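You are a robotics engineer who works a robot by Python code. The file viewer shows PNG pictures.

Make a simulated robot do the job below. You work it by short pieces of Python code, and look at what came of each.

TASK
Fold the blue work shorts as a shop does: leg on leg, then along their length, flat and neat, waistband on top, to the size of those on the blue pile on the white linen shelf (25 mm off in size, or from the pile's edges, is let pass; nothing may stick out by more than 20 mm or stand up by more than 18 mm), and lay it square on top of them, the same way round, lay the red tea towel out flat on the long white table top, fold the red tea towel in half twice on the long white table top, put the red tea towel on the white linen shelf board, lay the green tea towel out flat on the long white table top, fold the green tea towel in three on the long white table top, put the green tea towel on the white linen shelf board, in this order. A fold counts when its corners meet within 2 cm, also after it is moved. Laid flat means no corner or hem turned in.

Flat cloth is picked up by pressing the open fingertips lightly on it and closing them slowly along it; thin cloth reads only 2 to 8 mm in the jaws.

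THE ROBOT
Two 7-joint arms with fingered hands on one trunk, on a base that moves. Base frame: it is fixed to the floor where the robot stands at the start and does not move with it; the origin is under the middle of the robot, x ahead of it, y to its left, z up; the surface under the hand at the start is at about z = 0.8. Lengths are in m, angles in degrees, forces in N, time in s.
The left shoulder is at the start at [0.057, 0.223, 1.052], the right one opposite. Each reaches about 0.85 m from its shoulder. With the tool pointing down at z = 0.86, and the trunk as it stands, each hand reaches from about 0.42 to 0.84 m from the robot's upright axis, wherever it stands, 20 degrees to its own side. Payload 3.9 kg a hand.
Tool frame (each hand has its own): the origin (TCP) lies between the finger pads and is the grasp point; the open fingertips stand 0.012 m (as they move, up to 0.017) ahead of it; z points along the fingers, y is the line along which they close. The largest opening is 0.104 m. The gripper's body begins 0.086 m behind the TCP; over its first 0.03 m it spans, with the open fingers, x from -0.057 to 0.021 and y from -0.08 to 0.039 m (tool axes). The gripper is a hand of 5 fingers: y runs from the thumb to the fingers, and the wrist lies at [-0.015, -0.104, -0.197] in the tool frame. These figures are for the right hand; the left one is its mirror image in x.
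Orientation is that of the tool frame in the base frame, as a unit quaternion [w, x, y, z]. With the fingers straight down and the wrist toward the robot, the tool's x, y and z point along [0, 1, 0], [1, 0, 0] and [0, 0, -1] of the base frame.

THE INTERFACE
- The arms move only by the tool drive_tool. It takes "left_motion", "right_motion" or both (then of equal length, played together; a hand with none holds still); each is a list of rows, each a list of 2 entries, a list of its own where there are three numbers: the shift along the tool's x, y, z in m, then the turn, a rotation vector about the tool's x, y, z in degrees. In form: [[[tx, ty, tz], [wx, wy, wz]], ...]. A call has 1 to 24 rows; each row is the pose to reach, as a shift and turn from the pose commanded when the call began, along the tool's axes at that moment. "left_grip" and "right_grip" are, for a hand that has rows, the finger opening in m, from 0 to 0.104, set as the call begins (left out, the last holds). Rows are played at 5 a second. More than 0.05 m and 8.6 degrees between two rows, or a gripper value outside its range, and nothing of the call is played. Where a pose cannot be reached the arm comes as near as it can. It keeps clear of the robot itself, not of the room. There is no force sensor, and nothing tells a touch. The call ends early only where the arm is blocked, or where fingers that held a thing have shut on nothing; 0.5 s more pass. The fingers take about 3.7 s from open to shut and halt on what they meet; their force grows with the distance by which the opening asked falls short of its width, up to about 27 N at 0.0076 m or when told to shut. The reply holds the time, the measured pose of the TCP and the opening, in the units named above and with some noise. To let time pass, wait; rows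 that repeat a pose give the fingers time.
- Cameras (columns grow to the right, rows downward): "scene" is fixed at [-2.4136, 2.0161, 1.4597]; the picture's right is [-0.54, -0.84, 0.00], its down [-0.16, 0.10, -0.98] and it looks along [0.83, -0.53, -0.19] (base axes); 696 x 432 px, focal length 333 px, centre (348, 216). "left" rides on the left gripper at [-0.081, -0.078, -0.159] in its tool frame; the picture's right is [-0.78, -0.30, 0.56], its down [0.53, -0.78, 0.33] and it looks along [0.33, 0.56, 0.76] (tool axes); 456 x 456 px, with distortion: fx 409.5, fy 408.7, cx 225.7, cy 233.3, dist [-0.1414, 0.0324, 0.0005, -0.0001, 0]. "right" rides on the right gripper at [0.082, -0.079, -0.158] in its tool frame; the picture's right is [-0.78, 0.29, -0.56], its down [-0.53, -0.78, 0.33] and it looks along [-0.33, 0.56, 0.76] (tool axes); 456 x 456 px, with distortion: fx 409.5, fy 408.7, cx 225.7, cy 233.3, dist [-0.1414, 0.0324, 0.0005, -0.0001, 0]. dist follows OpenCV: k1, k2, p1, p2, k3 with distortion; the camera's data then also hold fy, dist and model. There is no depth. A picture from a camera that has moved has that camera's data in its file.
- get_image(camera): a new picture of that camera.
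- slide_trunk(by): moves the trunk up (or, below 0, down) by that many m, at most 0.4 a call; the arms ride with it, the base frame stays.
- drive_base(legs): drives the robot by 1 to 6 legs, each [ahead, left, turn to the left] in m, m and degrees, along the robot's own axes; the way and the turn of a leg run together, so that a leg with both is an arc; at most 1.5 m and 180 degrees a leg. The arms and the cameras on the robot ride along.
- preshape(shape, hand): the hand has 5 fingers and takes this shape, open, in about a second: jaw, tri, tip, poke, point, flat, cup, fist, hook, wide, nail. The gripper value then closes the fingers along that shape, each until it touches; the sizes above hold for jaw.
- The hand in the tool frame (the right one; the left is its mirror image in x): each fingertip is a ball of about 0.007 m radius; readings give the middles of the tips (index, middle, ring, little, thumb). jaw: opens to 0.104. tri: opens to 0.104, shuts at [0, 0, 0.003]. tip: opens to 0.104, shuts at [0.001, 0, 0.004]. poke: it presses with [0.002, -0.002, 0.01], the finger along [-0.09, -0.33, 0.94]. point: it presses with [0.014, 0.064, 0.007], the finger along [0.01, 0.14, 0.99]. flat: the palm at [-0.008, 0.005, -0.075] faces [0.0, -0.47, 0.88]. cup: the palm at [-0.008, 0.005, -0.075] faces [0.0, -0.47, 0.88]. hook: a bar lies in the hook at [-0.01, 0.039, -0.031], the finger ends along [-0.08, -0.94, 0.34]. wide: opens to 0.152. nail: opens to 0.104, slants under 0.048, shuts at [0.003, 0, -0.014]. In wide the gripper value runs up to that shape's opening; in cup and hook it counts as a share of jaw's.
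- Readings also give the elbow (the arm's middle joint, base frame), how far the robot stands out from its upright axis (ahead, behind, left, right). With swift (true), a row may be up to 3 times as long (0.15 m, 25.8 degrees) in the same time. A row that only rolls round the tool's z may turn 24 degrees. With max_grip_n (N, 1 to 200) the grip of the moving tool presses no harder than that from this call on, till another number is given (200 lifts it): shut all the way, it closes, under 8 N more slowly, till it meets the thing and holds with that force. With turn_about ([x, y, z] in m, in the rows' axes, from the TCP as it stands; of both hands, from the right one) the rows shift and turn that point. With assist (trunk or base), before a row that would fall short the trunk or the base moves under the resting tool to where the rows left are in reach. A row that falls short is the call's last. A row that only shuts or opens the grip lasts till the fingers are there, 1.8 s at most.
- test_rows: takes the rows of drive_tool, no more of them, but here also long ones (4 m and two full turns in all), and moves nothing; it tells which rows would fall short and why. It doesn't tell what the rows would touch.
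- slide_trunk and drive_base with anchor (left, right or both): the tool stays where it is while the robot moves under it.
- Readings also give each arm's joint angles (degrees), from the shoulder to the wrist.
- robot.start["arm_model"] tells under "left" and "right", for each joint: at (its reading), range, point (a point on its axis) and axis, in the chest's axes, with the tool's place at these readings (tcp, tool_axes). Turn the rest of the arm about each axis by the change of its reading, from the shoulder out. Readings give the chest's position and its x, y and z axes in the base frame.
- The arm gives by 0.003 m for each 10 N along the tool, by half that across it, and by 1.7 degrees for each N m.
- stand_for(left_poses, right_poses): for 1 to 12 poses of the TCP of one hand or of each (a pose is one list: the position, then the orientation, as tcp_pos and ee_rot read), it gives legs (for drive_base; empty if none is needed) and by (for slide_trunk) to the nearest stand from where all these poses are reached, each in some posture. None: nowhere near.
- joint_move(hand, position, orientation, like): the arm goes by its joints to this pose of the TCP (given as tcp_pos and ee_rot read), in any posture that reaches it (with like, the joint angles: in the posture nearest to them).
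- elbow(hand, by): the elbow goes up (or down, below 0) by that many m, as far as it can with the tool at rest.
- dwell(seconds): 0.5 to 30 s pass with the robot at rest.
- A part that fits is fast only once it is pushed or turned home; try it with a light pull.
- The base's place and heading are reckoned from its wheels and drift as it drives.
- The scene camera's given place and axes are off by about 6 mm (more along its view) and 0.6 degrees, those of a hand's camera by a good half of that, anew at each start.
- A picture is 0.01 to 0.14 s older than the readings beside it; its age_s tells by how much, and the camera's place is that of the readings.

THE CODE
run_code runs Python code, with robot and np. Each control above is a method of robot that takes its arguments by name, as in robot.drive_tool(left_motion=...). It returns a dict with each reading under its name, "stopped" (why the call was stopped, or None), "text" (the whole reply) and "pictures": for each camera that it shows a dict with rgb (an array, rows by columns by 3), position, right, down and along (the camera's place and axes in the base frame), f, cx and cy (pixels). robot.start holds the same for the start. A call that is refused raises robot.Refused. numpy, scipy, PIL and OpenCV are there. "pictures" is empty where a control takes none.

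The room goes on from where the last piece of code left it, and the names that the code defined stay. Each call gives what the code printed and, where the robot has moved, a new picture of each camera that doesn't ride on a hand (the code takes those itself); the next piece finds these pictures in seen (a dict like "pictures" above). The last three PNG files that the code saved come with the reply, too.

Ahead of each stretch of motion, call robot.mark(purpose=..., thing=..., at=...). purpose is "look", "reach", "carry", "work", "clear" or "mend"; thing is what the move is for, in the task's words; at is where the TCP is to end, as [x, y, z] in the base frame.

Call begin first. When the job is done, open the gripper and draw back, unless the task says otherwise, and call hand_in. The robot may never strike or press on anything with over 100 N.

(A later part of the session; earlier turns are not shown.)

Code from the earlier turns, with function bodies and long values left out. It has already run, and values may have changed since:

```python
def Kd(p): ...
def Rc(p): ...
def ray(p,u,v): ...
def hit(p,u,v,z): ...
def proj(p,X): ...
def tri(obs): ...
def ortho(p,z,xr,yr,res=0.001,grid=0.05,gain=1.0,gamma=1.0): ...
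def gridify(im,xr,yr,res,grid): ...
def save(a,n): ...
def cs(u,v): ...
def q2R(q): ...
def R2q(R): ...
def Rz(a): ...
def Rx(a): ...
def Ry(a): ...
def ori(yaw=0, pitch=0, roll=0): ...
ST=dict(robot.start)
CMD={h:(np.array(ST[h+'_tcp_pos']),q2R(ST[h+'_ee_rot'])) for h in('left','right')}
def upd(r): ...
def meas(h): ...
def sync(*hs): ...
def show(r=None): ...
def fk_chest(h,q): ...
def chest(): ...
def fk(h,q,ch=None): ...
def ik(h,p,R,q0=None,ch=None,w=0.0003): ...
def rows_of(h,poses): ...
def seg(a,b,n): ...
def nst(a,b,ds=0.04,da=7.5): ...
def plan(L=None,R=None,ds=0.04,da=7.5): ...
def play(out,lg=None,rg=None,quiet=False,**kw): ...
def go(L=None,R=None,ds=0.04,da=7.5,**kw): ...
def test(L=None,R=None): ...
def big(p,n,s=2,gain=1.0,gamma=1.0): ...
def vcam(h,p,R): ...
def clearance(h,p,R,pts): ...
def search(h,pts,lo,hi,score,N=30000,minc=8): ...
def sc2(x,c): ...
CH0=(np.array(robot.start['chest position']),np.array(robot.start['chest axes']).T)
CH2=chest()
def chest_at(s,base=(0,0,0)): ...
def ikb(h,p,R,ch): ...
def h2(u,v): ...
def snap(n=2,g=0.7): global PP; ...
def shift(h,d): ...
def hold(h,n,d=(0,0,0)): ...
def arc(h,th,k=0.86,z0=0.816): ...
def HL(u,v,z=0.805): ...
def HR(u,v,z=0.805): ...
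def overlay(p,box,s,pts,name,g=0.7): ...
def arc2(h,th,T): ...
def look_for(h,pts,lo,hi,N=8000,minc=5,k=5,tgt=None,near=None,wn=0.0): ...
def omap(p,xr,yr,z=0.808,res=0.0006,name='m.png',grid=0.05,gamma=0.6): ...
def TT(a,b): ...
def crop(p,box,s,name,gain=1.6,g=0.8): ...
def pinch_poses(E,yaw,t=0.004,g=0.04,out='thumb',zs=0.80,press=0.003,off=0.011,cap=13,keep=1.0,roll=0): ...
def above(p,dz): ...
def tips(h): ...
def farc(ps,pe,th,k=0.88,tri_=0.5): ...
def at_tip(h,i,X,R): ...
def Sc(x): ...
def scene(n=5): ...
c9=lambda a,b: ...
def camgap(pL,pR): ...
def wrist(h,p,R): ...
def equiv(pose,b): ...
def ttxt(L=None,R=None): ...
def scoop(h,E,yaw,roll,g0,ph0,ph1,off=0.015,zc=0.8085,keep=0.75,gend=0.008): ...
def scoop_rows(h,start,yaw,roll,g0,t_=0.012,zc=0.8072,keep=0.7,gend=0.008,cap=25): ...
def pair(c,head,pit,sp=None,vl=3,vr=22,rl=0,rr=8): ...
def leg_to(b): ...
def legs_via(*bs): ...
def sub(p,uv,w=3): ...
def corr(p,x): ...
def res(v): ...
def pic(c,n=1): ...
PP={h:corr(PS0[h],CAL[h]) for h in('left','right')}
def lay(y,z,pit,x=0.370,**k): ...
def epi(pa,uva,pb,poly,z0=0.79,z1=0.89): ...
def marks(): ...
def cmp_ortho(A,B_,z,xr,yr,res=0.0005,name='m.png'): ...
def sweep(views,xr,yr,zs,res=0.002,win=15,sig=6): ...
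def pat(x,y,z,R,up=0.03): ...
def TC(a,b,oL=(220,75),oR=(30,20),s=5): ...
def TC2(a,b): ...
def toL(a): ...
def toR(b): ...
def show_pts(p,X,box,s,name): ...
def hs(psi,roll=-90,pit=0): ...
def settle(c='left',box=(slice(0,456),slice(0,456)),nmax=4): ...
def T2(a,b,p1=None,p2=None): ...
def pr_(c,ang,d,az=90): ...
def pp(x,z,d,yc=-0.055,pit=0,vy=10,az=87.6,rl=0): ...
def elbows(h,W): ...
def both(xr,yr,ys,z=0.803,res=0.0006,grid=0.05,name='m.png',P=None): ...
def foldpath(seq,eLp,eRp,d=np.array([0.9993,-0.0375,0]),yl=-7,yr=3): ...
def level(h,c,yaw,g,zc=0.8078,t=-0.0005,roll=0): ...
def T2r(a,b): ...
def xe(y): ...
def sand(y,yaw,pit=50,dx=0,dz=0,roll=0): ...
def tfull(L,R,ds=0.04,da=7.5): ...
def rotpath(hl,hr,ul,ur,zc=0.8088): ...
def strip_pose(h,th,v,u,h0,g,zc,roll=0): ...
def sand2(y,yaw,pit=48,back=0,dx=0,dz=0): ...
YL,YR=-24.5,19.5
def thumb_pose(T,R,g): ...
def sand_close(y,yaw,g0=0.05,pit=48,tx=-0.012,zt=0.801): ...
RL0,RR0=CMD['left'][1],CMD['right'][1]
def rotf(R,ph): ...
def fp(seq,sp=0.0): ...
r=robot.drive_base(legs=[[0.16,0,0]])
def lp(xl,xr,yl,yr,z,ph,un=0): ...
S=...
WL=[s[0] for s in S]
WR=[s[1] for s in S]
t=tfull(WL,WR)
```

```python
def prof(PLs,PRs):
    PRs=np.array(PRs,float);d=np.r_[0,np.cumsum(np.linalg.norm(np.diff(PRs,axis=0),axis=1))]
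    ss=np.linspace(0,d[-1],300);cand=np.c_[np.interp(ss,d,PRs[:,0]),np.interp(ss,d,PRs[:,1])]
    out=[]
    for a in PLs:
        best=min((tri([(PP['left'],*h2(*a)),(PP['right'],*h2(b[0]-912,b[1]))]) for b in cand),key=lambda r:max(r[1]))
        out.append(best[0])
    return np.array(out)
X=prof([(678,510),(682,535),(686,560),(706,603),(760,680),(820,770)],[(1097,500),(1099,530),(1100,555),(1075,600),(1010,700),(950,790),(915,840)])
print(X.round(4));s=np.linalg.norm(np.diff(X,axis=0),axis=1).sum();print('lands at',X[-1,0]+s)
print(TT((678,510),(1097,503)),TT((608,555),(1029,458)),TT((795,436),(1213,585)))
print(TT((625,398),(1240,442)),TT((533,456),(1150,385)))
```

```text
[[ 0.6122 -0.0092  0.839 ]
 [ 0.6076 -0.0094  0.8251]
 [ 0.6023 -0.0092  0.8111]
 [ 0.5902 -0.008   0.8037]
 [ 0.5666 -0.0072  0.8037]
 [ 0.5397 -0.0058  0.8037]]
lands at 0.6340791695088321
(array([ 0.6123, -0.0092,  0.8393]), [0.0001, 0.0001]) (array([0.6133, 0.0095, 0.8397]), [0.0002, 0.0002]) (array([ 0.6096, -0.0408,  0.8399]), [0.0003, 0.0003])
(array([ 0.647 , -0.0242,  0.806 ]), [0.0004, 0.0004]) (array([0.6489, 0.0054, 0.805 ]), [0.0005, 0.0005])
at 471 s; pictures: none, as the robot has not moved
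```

```python
S=[lp(0.6385,0.632,0.0465,-0.0685,0.829,68,5)]
WL=[s[0] for s in S];WR=[s[1] for s in S]
t=tfull(WL,WR);print(t)
if t.startswith('every'):
    go(WL,WR,ds=0.006,da=3)
    _=snap(3)
    both((0.46,0.72),(-0.16,0.14),-0.01,z=0.805,res=0.0003,grid=0.02)
```

```text
every row is in reach
t 472.6 stop None base [-0.0339, 0.0252, -2.3] chest [-0.0408, 0.0263, 1.1475] trunk [-0.263, 0.128]
  left [0.638  0.0462 0.8306] err [-0.0005 -0.0003  0.0016] 0.1 gap 0.0 q [84.0, 4.3, -94.0, 25.2, 105.2, -56.1, 14.4]
  right [ 0.6316 -0.0679  0.8307] err [-0.0004  0.0006  0.0017] 0.3 gap 0.0 q [79.9, 9.1, -78.2, 31.5, 89.4, -59.2, 17.2]
at 473 s; pictures: scene, h.png, m.png
```

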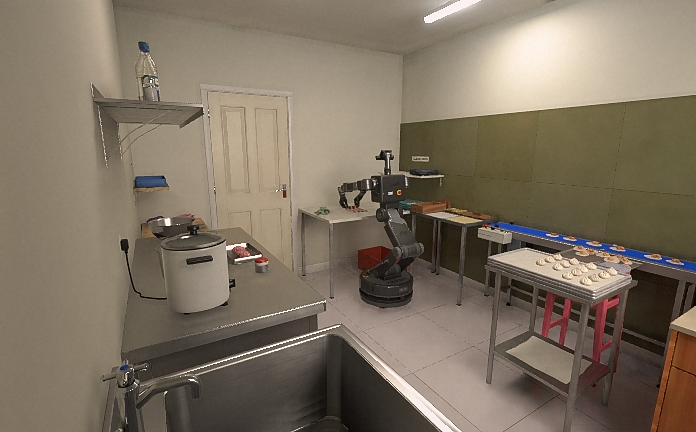

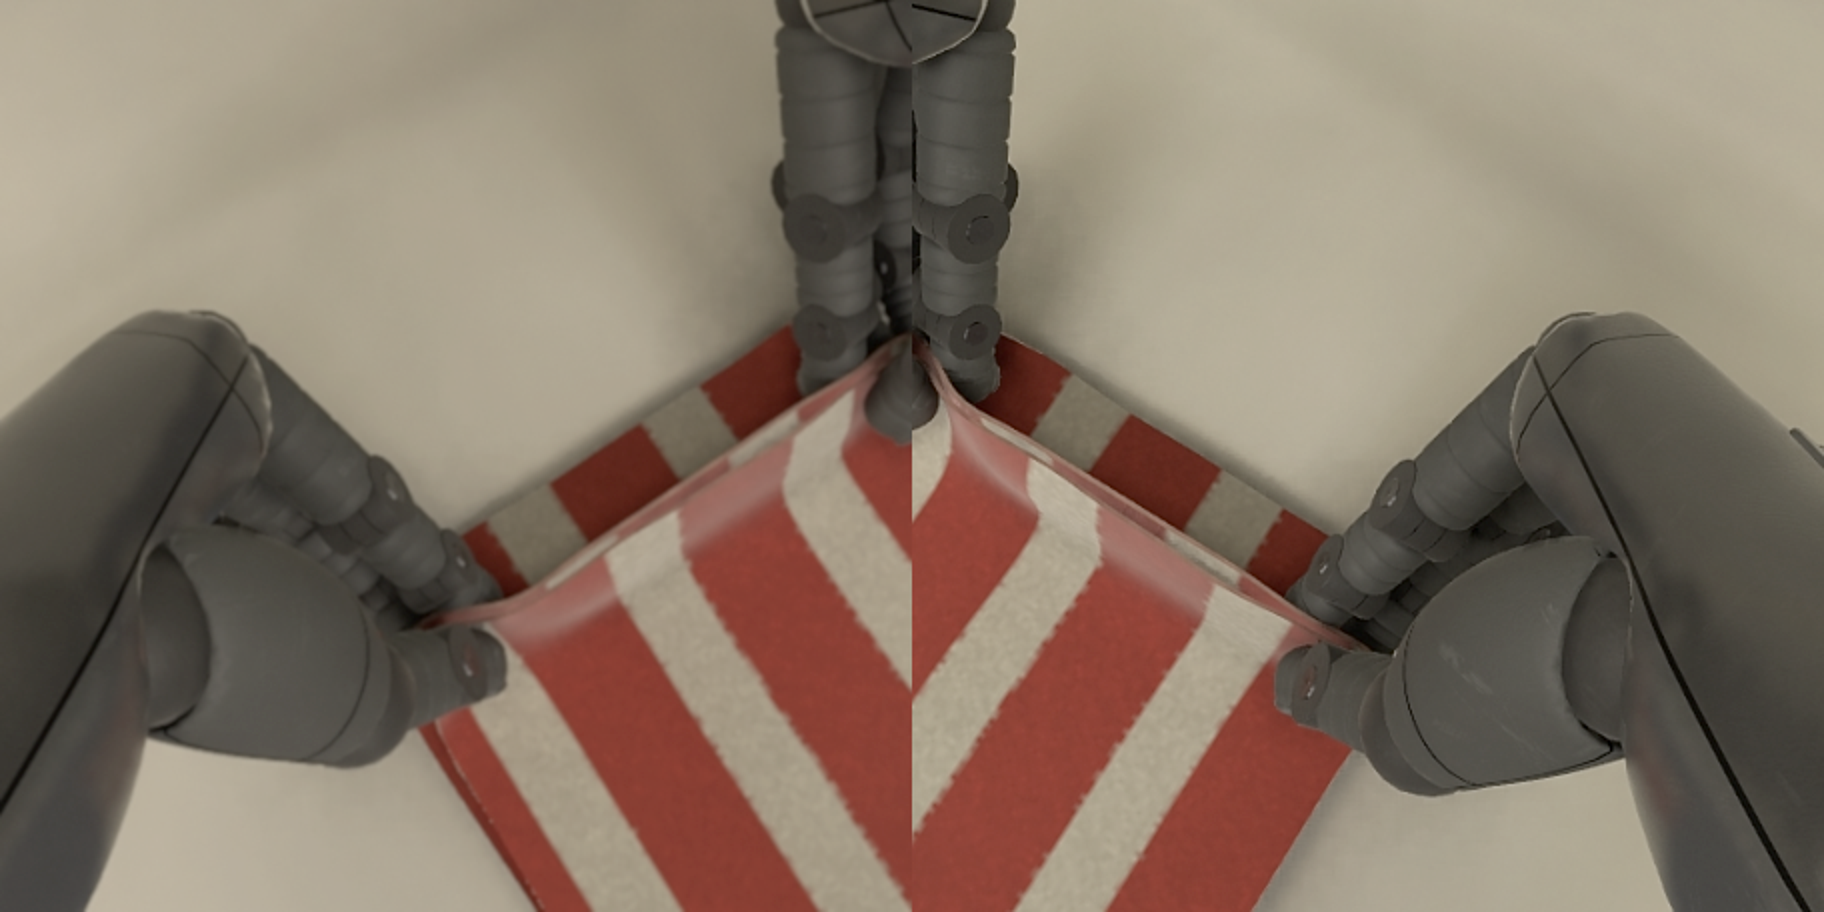

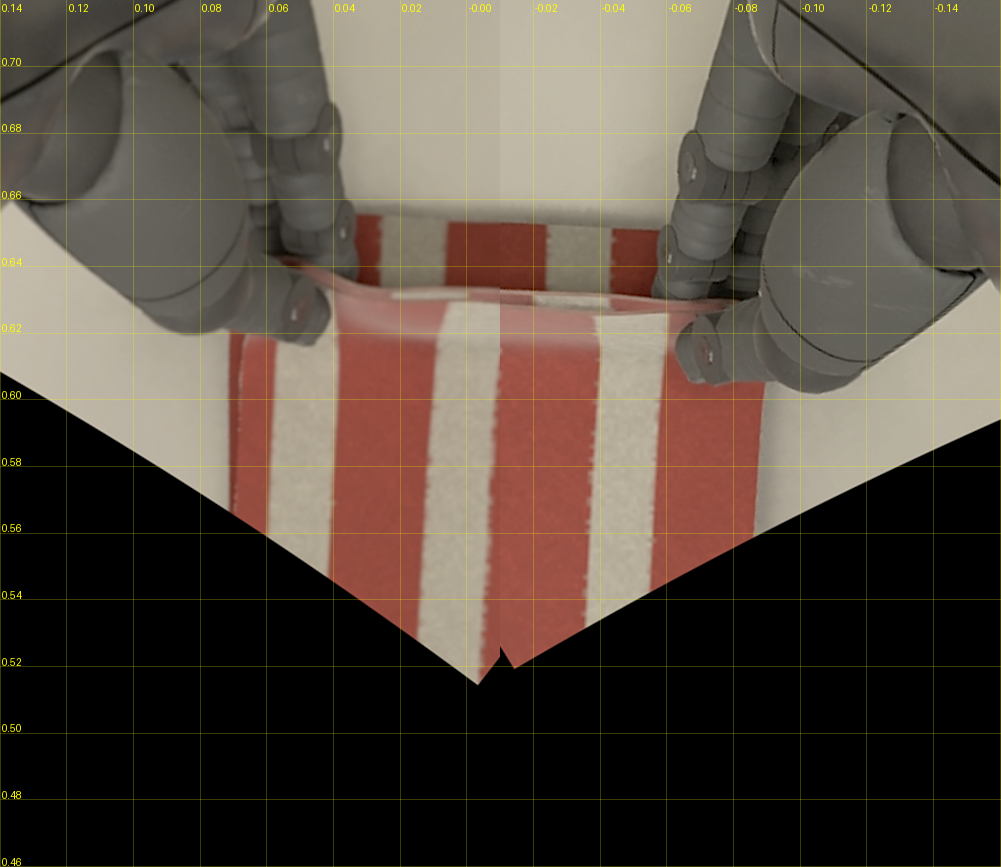

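```python
robot.mark(purpose='clear',thing='red tea towel',at=[0.6,-0.1,0.93])
L0,R0=CMD['left'],CMD['right']
rowsL=[(L0[0]+[0.0012*min(i,3),0,0.0014*i],L0[1]) for i in range(1,7)];rowsR=[(R0[0]+[0.0012*min(i,3),0,0.0014*i],R0[1]) for i in range(1,7)]
a=lp(0.646,0.640,0.053,-0.075,0.868,64,5);b=((np.array([0.59,0.09,0.94]),ori(-8,-8,-14)),(np.array([0.58,-0.11,0.94]),ori(4,-8,14)))
rowsL+=seg(rowsL[-1],a[0],3)+seg(a[0],b[0],4);rowsR+=seg(rowsR[-1],a[1],3)+seg(a[1],b[1],4)
t=robot.test_rows(left_motion=rows_of('left',rowsL),right_motion=rows_of('right',rowsR))['text'].split('\n')[0];print(t)
if t.startswith('every'):
    play({'left':rowsL,'right':rowsR},lg=0.036,rg=0.036)
    _=snap(3)
    both((0.38,0.72),(-0.16,0.14),-0.01,z=0.807,res=0.0004,grid=0.02)
```

```text
every row is in reach
t 476.3 stop None base [-0.0339, 0.0252, -2.3] chest [-0.0419, 0.0262, 1.1482] trunk [-0.263, 0.128]
  left [0.5872 0.09   0.9421] err [-0.0028  0.      0.0021] 0.2 gap 0.0355 q [103.5, 28.2, -107.2, 76.7, 88.8, -50.2, 51.6]
  right [ 0.5782 -0.1097  0.9417] err [-0.0018  0.0003  0.0017] 0.3 gap 0.0362 q [90.5, 32.4, -85.6, 77.8, 76.3, -61.8, 47.1]
at 476 s; pictures: scene, h.png, m.png
```

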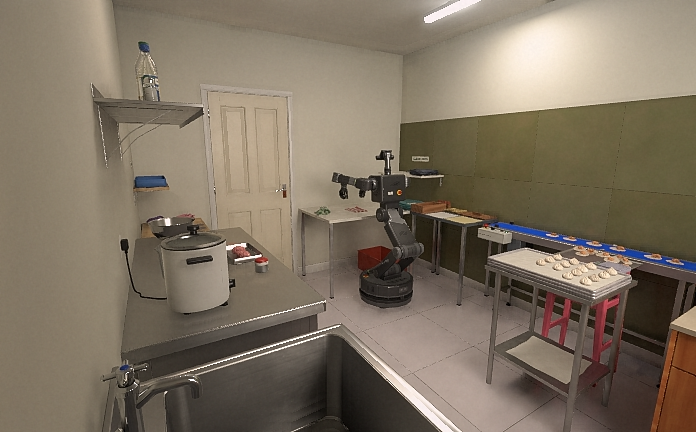

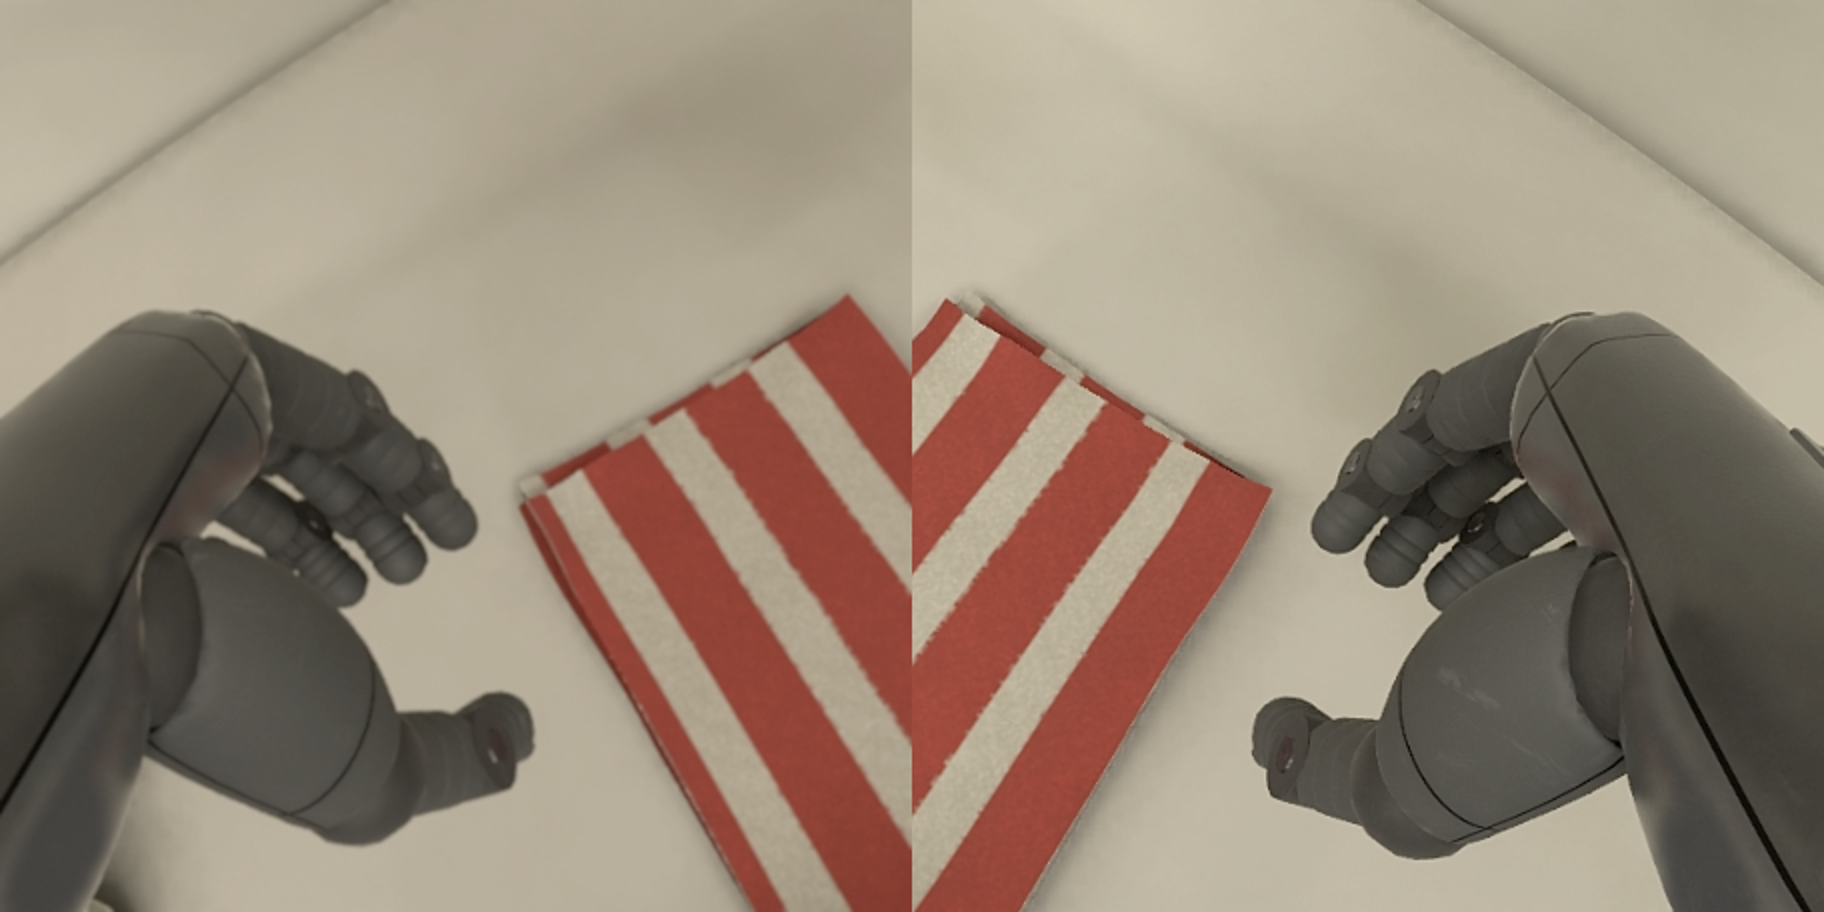

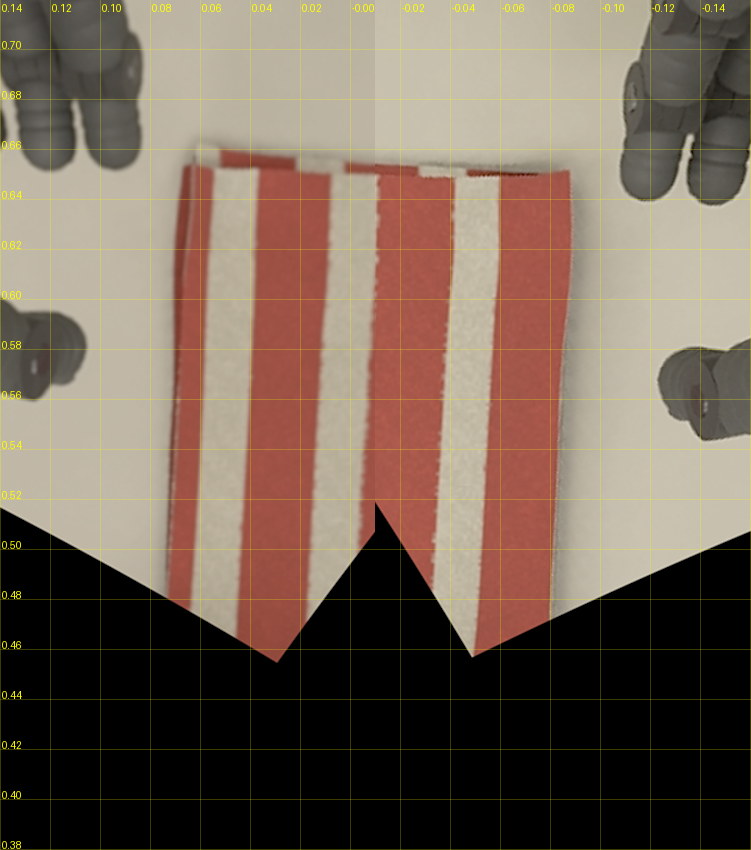

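```python
robot.mark(purpose='reach',thing='red tea towel',at=[0.5,0.0,0.815])
r=robot.drive_base(legs=[[-0.155,0,0]]);upd(r);sync('left','right');show()
_=snap(3)
both((0.36,0.70),(-0.16,0.14),0.0,z=0.807,res=0.0004,grid=0.02)
```

```text
t 478.4 stop None base [-0.1853, 0.0296, -2.2] chest [-0.1948, 0.0324, 1.1481] trunk [-0.263, 0.128]
  left [0.4344 0.0974 0.9409] err [0. 0. 0.] 0.0 gap 0.0355 q [103.4, 28.1, -107.2, 76.5, 88.9, -50.2, 51.5]
  right [ 0.4258 -0.1017  0.9417] err [0. 0. 0.] 0.0 gap 0.0362 q [90.5, 32.2, -85.5, 77.5, 76.5, -62.0, 46.9]
at 478 s; pictures: scene, h.png, m.png
```

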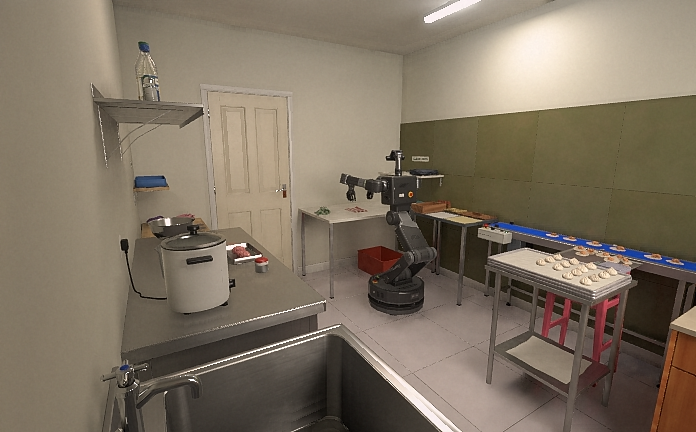

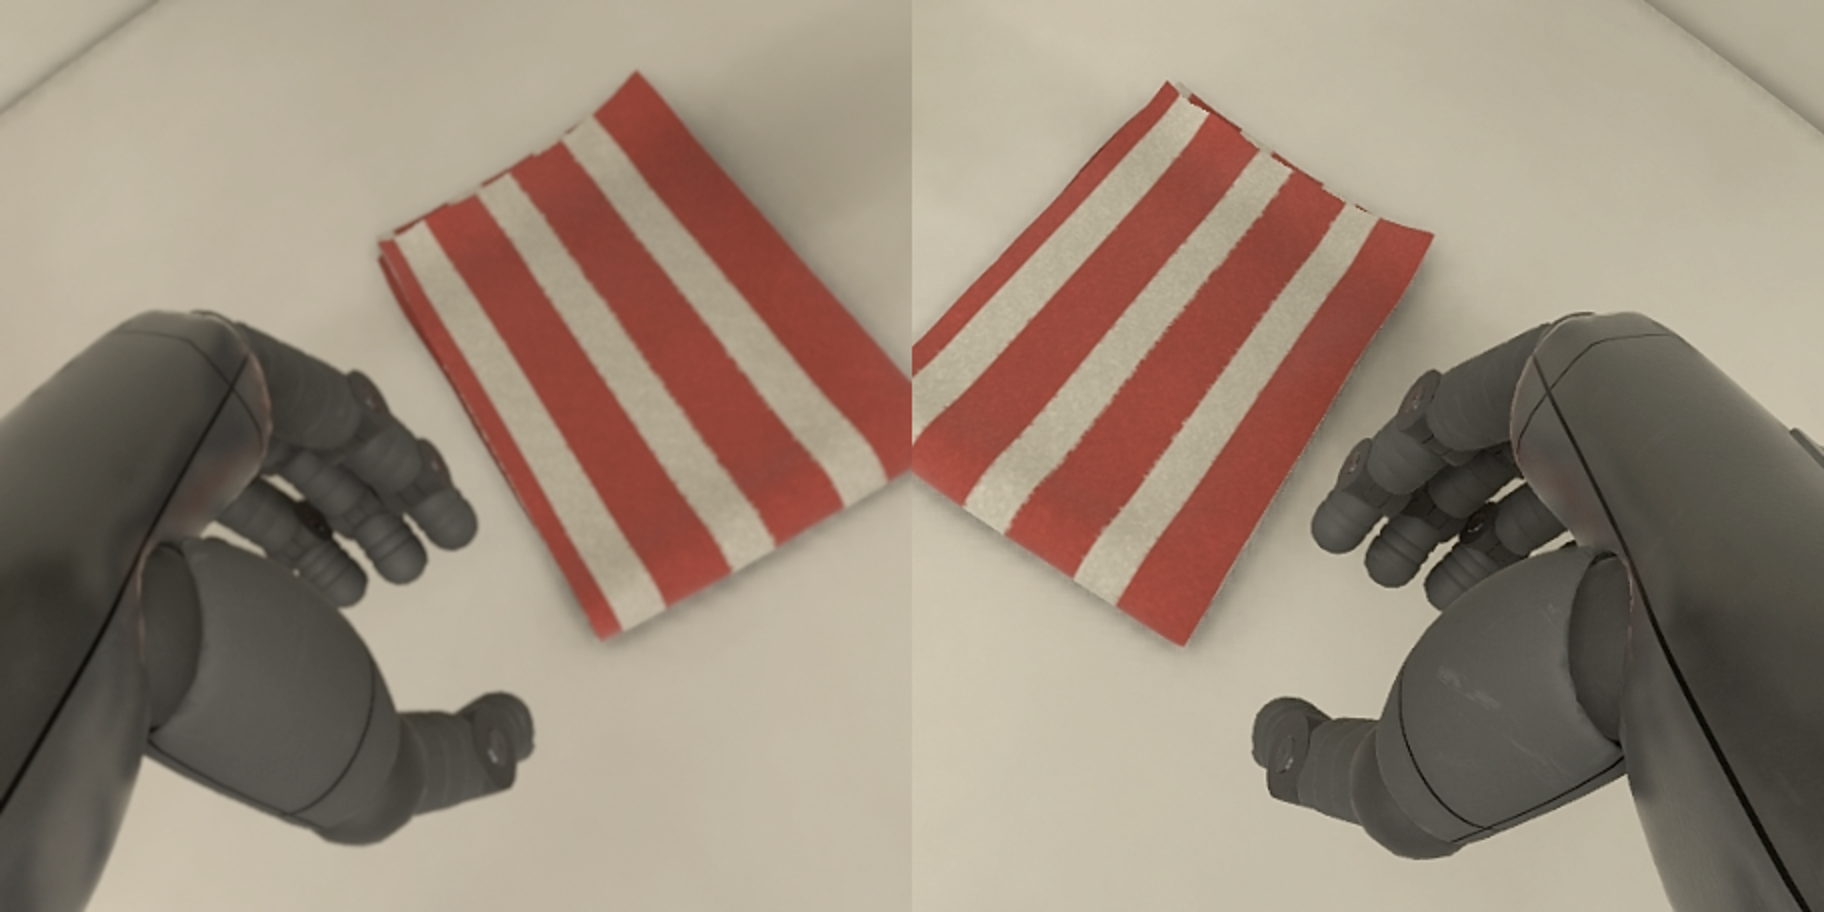

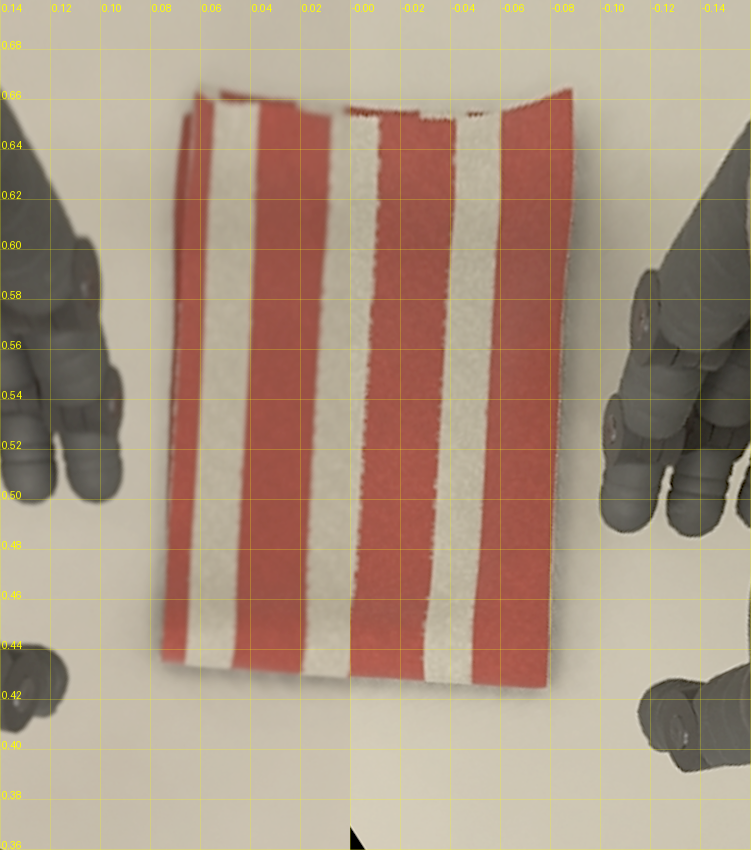

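```python
print(ST['trunk travel left (down, up)'],ST['chest position'],CH0,CH2)
def hR(psi,ph,gam): return Rz(psi)@Ry(ph)@Rz(gam)@ori(0,48,0)
smax=0.2
import itertools
for beta in (40,55,70):
  ch=chest_at(smax,(0.05,-0.205,beta))
  for gam in (25,35):
    for ph in (-15,-35):
      out=[]
      for y in (-0.76,-0.79,-0.82,-0.85):
        q,e,ea=ikb('right',(0.82,y,1.365),hR(-92,ph,gam),ch);out.append((y,int(q[3]),e,ea))
      print(beta,gam,ph,out)
```

```text
[-0.263, 0.128] [-0.1948, 0.0324, 1.1481] (array([1.9000e-02, 1.0000e-04, 1.0583e+00]), array([[ 9.862e-01,  0.000e+00,  1.656e-01],
       [ 0.000e+00,  1.000e+00,  1.000e-04],
       [-1.656e-01, -1.000e-04,  9.862e-01]])) (array([-0.0285, -0.0013,  1.2622]), array([[ 1.    ,  0.    ,  0.0022],
       [ 0.    ,  1.    , -0.001 ],
       [-0.0022,  0.001 ,  1.    ]]))
40 25 -15 [(-0.76, 61, 0.0, 0.0), (-0.79, 57, 0.0, 0.0), (-0.82, 51, 0.0, 0.0), (-0.85, 44, 0.0, 0.0)]
40 25 -35 [(-0.76, 63, 0.0, 0.0), (-0.79, 59, 0.0, 0.0), (-0.82, 53, 0.0, 0.0), (-0.85, 46, 0.0, 0.0)]
40 35 -15 [(-0.76, 69, 0.0, 0.0), (-0.79, 65, 0.0, 0.0), (-0.82, 59, 0.0, 0.0), (-0.85, 53, 0.0, 0.0)]
40 35 -35 [(-0.76, 71, 0.0, 0.0), (-0.79, 67, 0.0, 0.0), (-0.82, 61, 0.0, 0.0), (-0.85, 55, 0.0, 0.0)]
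55 25 -15 [(-0.76, 68, 0.0, 0.0), (-0.79, 63, 0.0, 0.0), (-0.82, 56, 0.0, 0.0), (-0.85, 49, 0.0, 0.0)]
55 25 -35 [(-0.76, 69, 0.0, 0.0), (-0.79, 64, 0.0, 0.0), (-0.82, 58, 0.0, 0.0), (-0.85, 50, 0.0, 0.0)]
55 35 -15 [(-0.76, 74, 0.0, 0.0), (-0.79, 69, 0.0, 0.0), (-0.82, 63, 0.0, 0.0), (-0.85, 55, 0.0, 0.0)]
55 35 -35 [(-0.76, 76, 0.0, 0.0), (-0.79, 71, 0.0, 0.0), (-0.82, 64, 0.0, 0.0), (-0.85, 57, 0.0, 0.0)]
70 25 -15 [(-0.76, 66, 0.0, 0.0), (-0.79, 60, 0.0, 0.0), (-0.82, 52, 0.0, 0.0), (-0.85, 42, 0.0, 0.0)]
70 25 -35 [(-0.76, 67, 0.0, 0.0), (-0.79, 61, 0.0, 0.0), (-0.82, 53, 0.0, 0.0), (-0.85, 43, 0.0, 0.0)]
70 35 -15 [(-0.76, 71, 0.0, 0.0), (-0.79, 65, 0.0, 0.0), (-0.82, 57, 0.0, 0.0), (-0.85, 48, 0.0, 0.0)]
70 35 -35 [(-0.76, 73, 0.0, 0.0), (-0.79, 67, 0.0, 0.0), (-0.82, 59, 0.0, 0.0), (-0.85, 50, 0.0, 0.0)]
at 478 s; pictures: none, as the robot has not moved
```

```python
ax=np.array([np.cos(np.radians(-3.3)),np.sin(np.radians(-3.3))]);cr=np.array([0.4295,-0.002])
P0=level('right',cr+ax*0.079+[0,0.004],14,0.05,zc=0.8101,t=-0.001)
ax1=np.array([np.cos(np.radians(-2.6)),np.sin(np.radians(-2.6))]);cr1=np.array([xe(-0.015)-0.030,-0.015])
P1=level('right',cr1+ax1*0.079+[0,0.004],14.7,0.05,zc=0.8101,t=-0.001)
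PK=(np.array([0.26,0.22,0.99]),ori(-35,5,0))
WR=[above(P0,0.035),above(P0,0.006),P0];WL=[PK,PK,PK]
t=ttxt(WL+[PK],WR+[P1]);print(t[:300])
if t.startswith('every'):
    go(WL,WR,ds=[0.035,0.015,0.004],lg=0.036,rg=0.05,max_grip_n=27)
    print(tips('right'))
    robot.mark(purpose='carry',thing='red tea towel',at=P1[0].round(3).tolist())
    go(None,[P1],ds=0.016)
    _=snap(3)
    omap(PP['left'],(0.14,0.46),(-0.16,0.14),z=0.805,res=0.0004,grid=0.02)
```

```text
every row is in reach
t 481.6 stop None base [-0.1852, 0.0296, -2.2] chest [-0.1961, 0.0344, 1.1476] trunk [-0.263, 0.128]
  left [0.261  0.2203 0.9888] err [ 0.001   0.0003 -0.0012] 0.3 gap 0.0355 q [116.4, 68.4, -109.8, 125.8, 77.5, -48.6, 31.2]
  right [ 0.5085 -0.0019  0.8147] err [0.0001 0.0006 0.0015] 0.4 gap 0.0493 q [80.5, 2.0, -90.6, 38.3, 64.5, -45.3, 29.8]
[[ 0.5378  0.0118  0.8111]
 [ 0.5417 -0.0054  0.8105]
 [ 0.5463 -0.0208  0.8151]
 [ 0.5514 -0.0355  0.8265]
 [ 0.4768 -0.0101  0.8114]]
t 485.0 stop None base [-0.1852, 0.0296, -2.2] chest [-0.1969, 0.0338, 1.1479] trunk [-0.263, 0.128]
  left [0.2609 0.2204 0.989 ] err [ 0.0009  0.0004 -0.001 ] 0.3 gap 0.0355 q [116.3, 68.4, -109.9, 125.6, 77.5, -48.5, 31.1]
  right [ 0.2719 -0.0138  0.8151] err [-0.0003  0.0008  0.0019] 0.3 gap 0.05 q [79.7, 29.5, -99.4, 111.4, 35.3, -68.2, 78.2]
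at 485 s; pictures: scene, h.png, m.png
```

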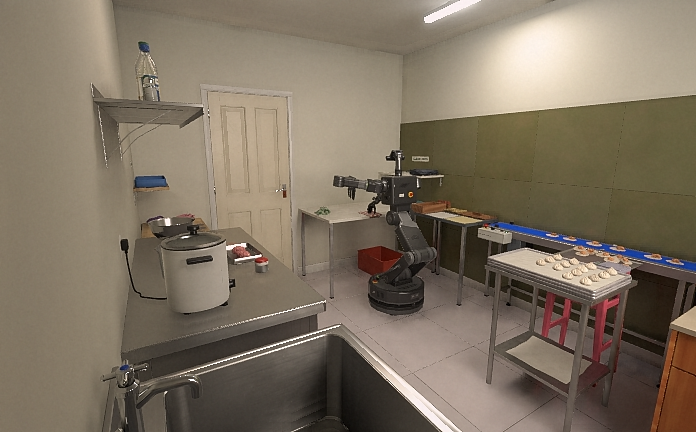

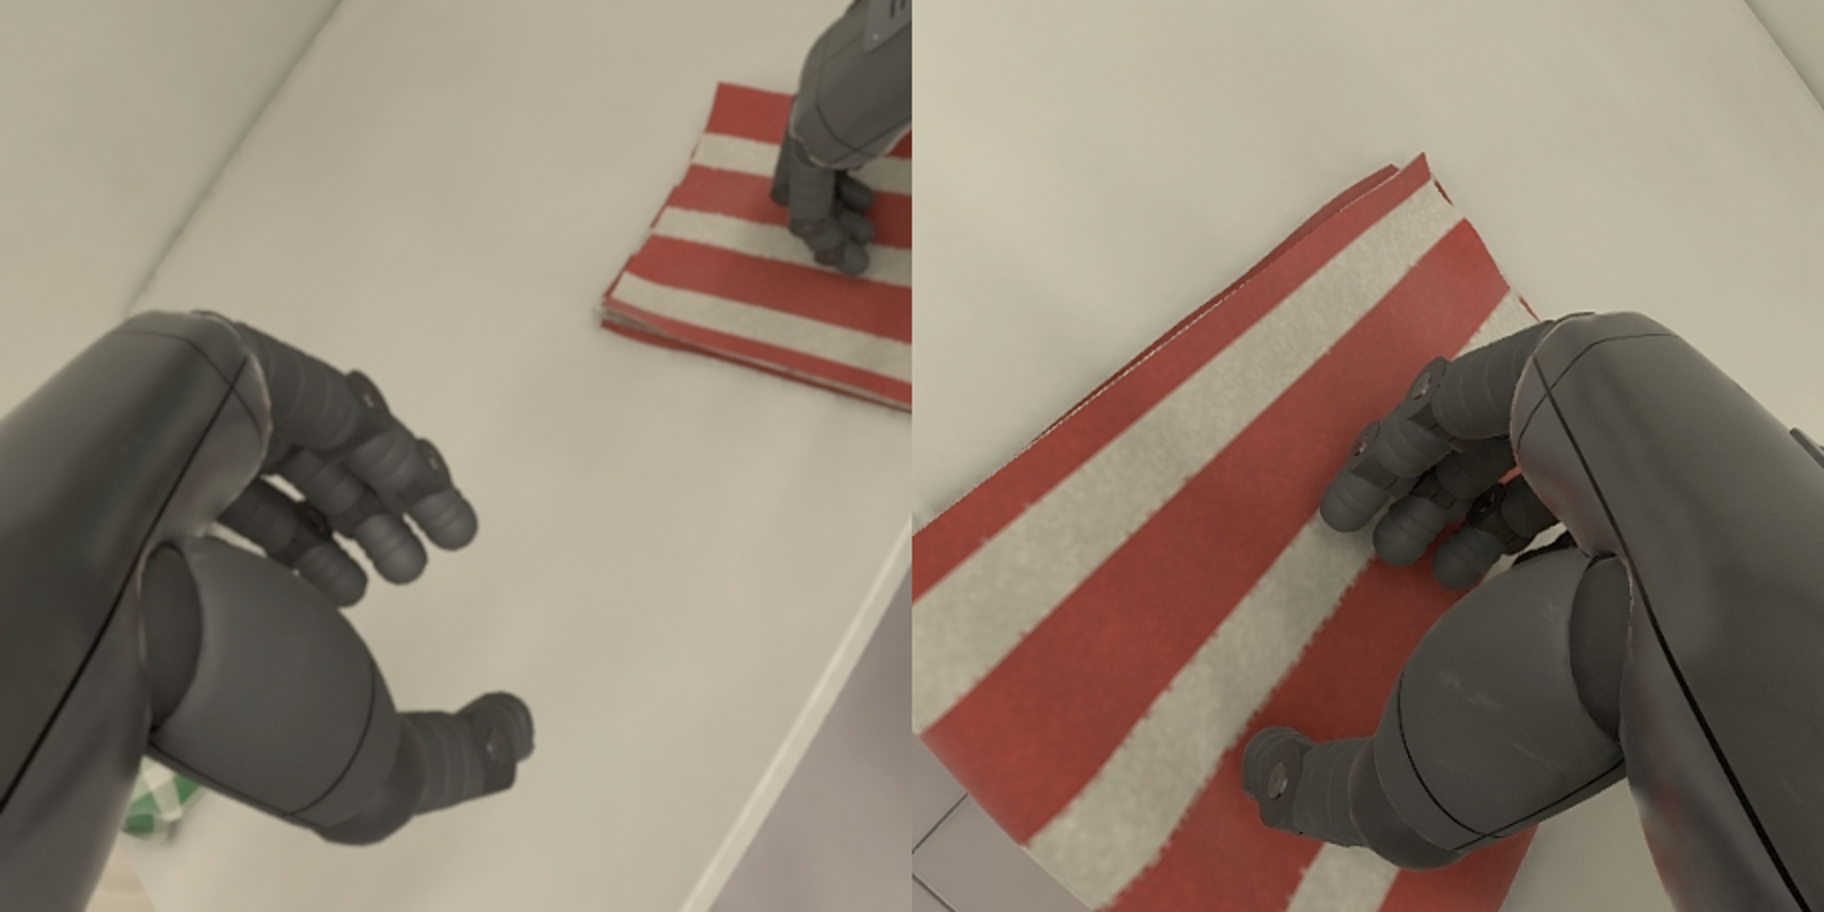

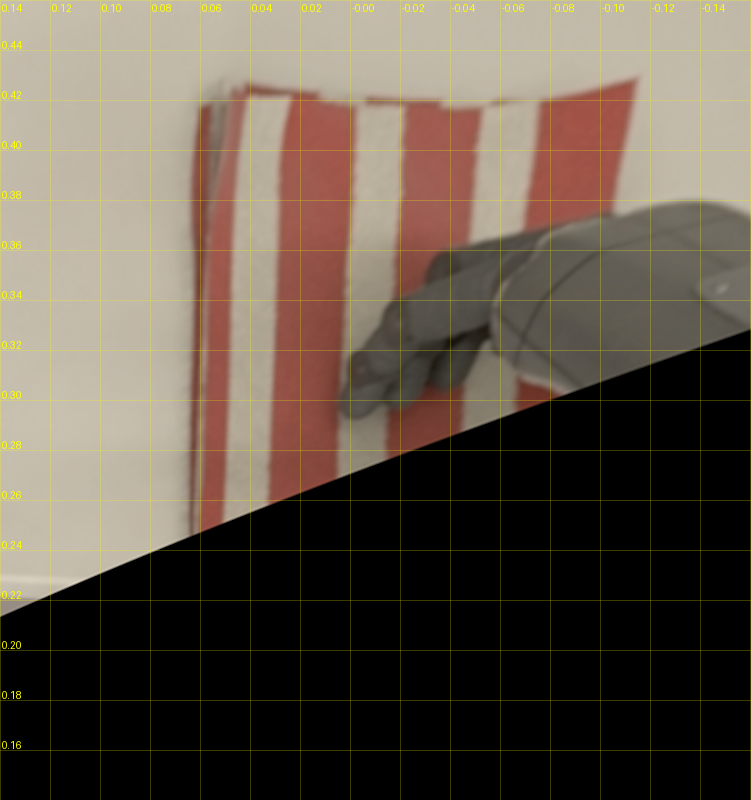

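```python
yr=-0.013
robot.mark(purpose='reach',thing='red tea towel',at=[0.215,yr,0.81])
R0=CMD['right']
go(None,[above(R0,0.025)],ds=0.014,quiet=True)
SRp=sand2(yr,YR,back=0.045,dx=-0.007,dz=0.005)
WR=[(np.array([0.21,-0.022,0.885]),ori(YR,25,0)),(SRp[0]+[-0.006,0,0.025],ori(YR,44,0)),SRp]
t=tfull(None,WR);print(t)
if t.startswith('every'):
    go(None,WR,ds=[0.03,0.03,0.015],rg=0.06)
    _=snap(3);print(tips('right'))
```

```text
every row is in reach
t 489.3 stop None base [-0.1852, 0.0296, -2.2] chest [-0.1977, 0.0335, 1.1486] trunk [-0.263, 0.128]
  left [0.26   0.22   0.9896] err [ 0.      0.     -0.0004] 0.1 gap 0.0355 q [116.3, 68.4, -109.9, 125.7, 77.4, -48.4, 31.1]
  right [ 0.1746 -0.0283  0.8052] err [ 0.0006 -0.0003 -0.0008] 0.2 gap 0.0605 q [53.9, 39.4, -118.2, 124.6, -56.8, -81.2, 107.6]
[[ 0.1985 -0.0134  0.8297]
 [ 0.2042 -0.0289  0.8299]
 [ 0.2078 -0.0462  0.8326]
 [ 0.2056 -0.0628  0.8431]
 [ 0.153  -0.0365  0.7747]]
at 489 s; pictures: scene, h.png
```

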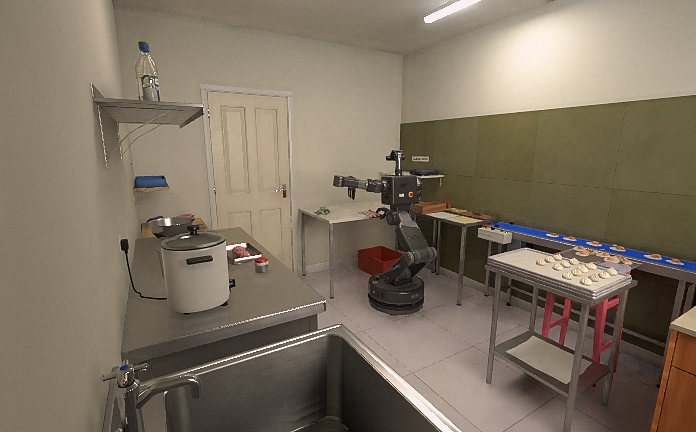

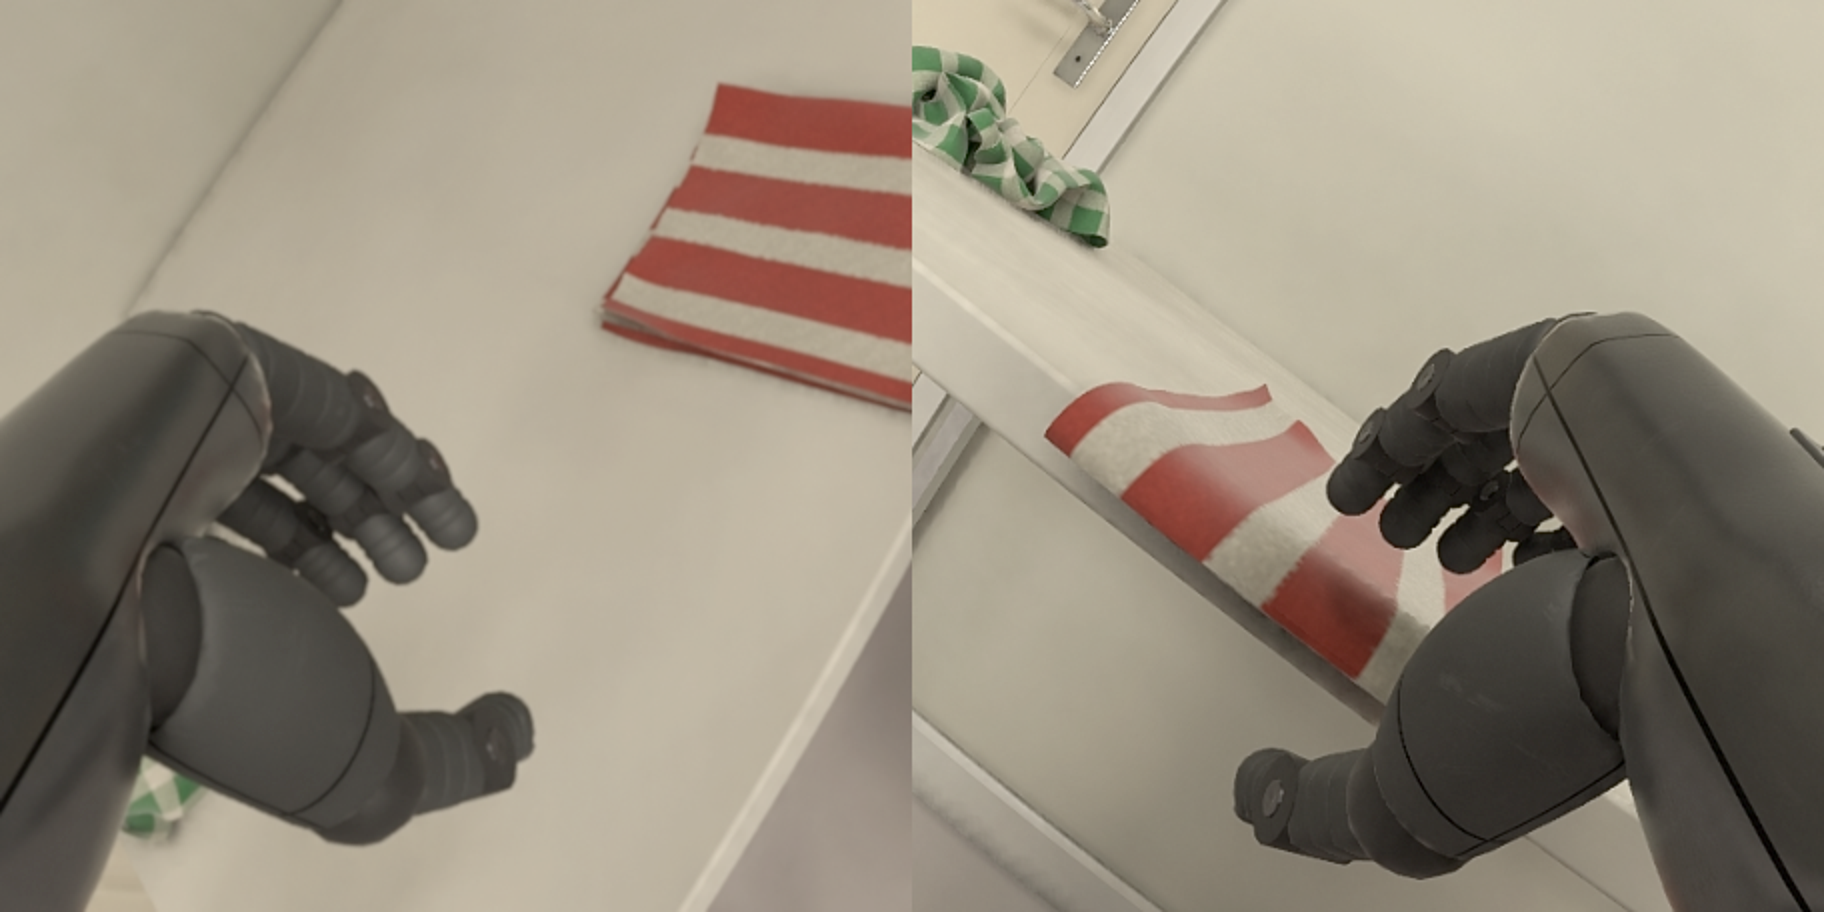

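```python
def atx(p,u,v,x):
    o,d=ray(p,u,v) if isinstance(ray(p,u,v),tuple) else (p['position'],ray(p,u,v))
    return (o+d*(x-o[0])/d[0]).round(4)
print('crease bottom',atx(PP['right'],*h2(1203-912,560),0.199),'edge',HR(960,303,0.801))
pr,rr=sand_close(-0.0145,YR,g0=0.06,tx=-0.0135,zt=0.800)
mid=(pr[0][0]*[1,1,0]+[0,0,0.8065]-np.array([0.012,0.004,0]),pr[0][1])
go(None,[mid]+pr,ds=0.012,quiet=True)
play({'right':rr},rg=0.0,max_grip_n=20)
print(tips('right'))
SR=CMD['right'][0].copy();RR0=CMD['right'][1]
robot.mark(purpose='carry',thing='red tea towel',at=[0.82,-0.67,1.18])
go(None,[(SR+[0,0,0.01],RR0),(SR+[0.02,-0.001,0.06],RR0)],ds=[0.005,0.02])
_=snap(3)
```

```text
crease bottom [0.199  0.0058 0.7882] edge [0.212  0.1074 0.801 ]
t 494.5 stop None base [-0.1852, 0.0296, -2.2] chest [-0.1983, 0.0339, 1.1483] trunk [-0.263, 0.128]
  left [0.2594 0.2205 0.9897] err [-0.0006  0.0005 -0.0003] 0.2 gap 0.0355 q [116.3, 68.4, -109.9, 125.7, 77.4, -48.5, 31.1]
  right [ 0.2133 -0.0133  0.8112] err [0.0002 0.     0.0029] 0.7 gap 0.0 q [57.0, 36.7, -114.9, 120.6, -51.6, -77.7, 108.4]
[[ 0.2181 -0.0056  0.8124]
 [ 0.2249 -0.0217  0.8134]
 [ 0.224  -0.0392  0.8129]
 [ 0.2201 -0.0561  0.8209]
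 [ 0.2101 -0.0147  0.8025]]
t 496.2 stop None base [-0.1852, 0.0296, -2.2] chest [-0.1973, 0.0335, 1.1482] trunk [-0.263, 0.128]
  left [0.2602 0.2201 0.9895] err [ 0.0002  0.0001 -0.0005] 0.2 gap 0.0355 q [116.4, 68.4, -109.9, 125.7, 77.5, -48.5, 31.1]
  right [ 0.234  -0.0155  0.8673] err [ 0.0009 -0.0012 -0.001 ] 0.2 gap 0.0 q [64.1, 39.1, -111.2, 127.8, -42.0, -76.4, 103.1]
at 496 s; pictures: scene, h.png
```

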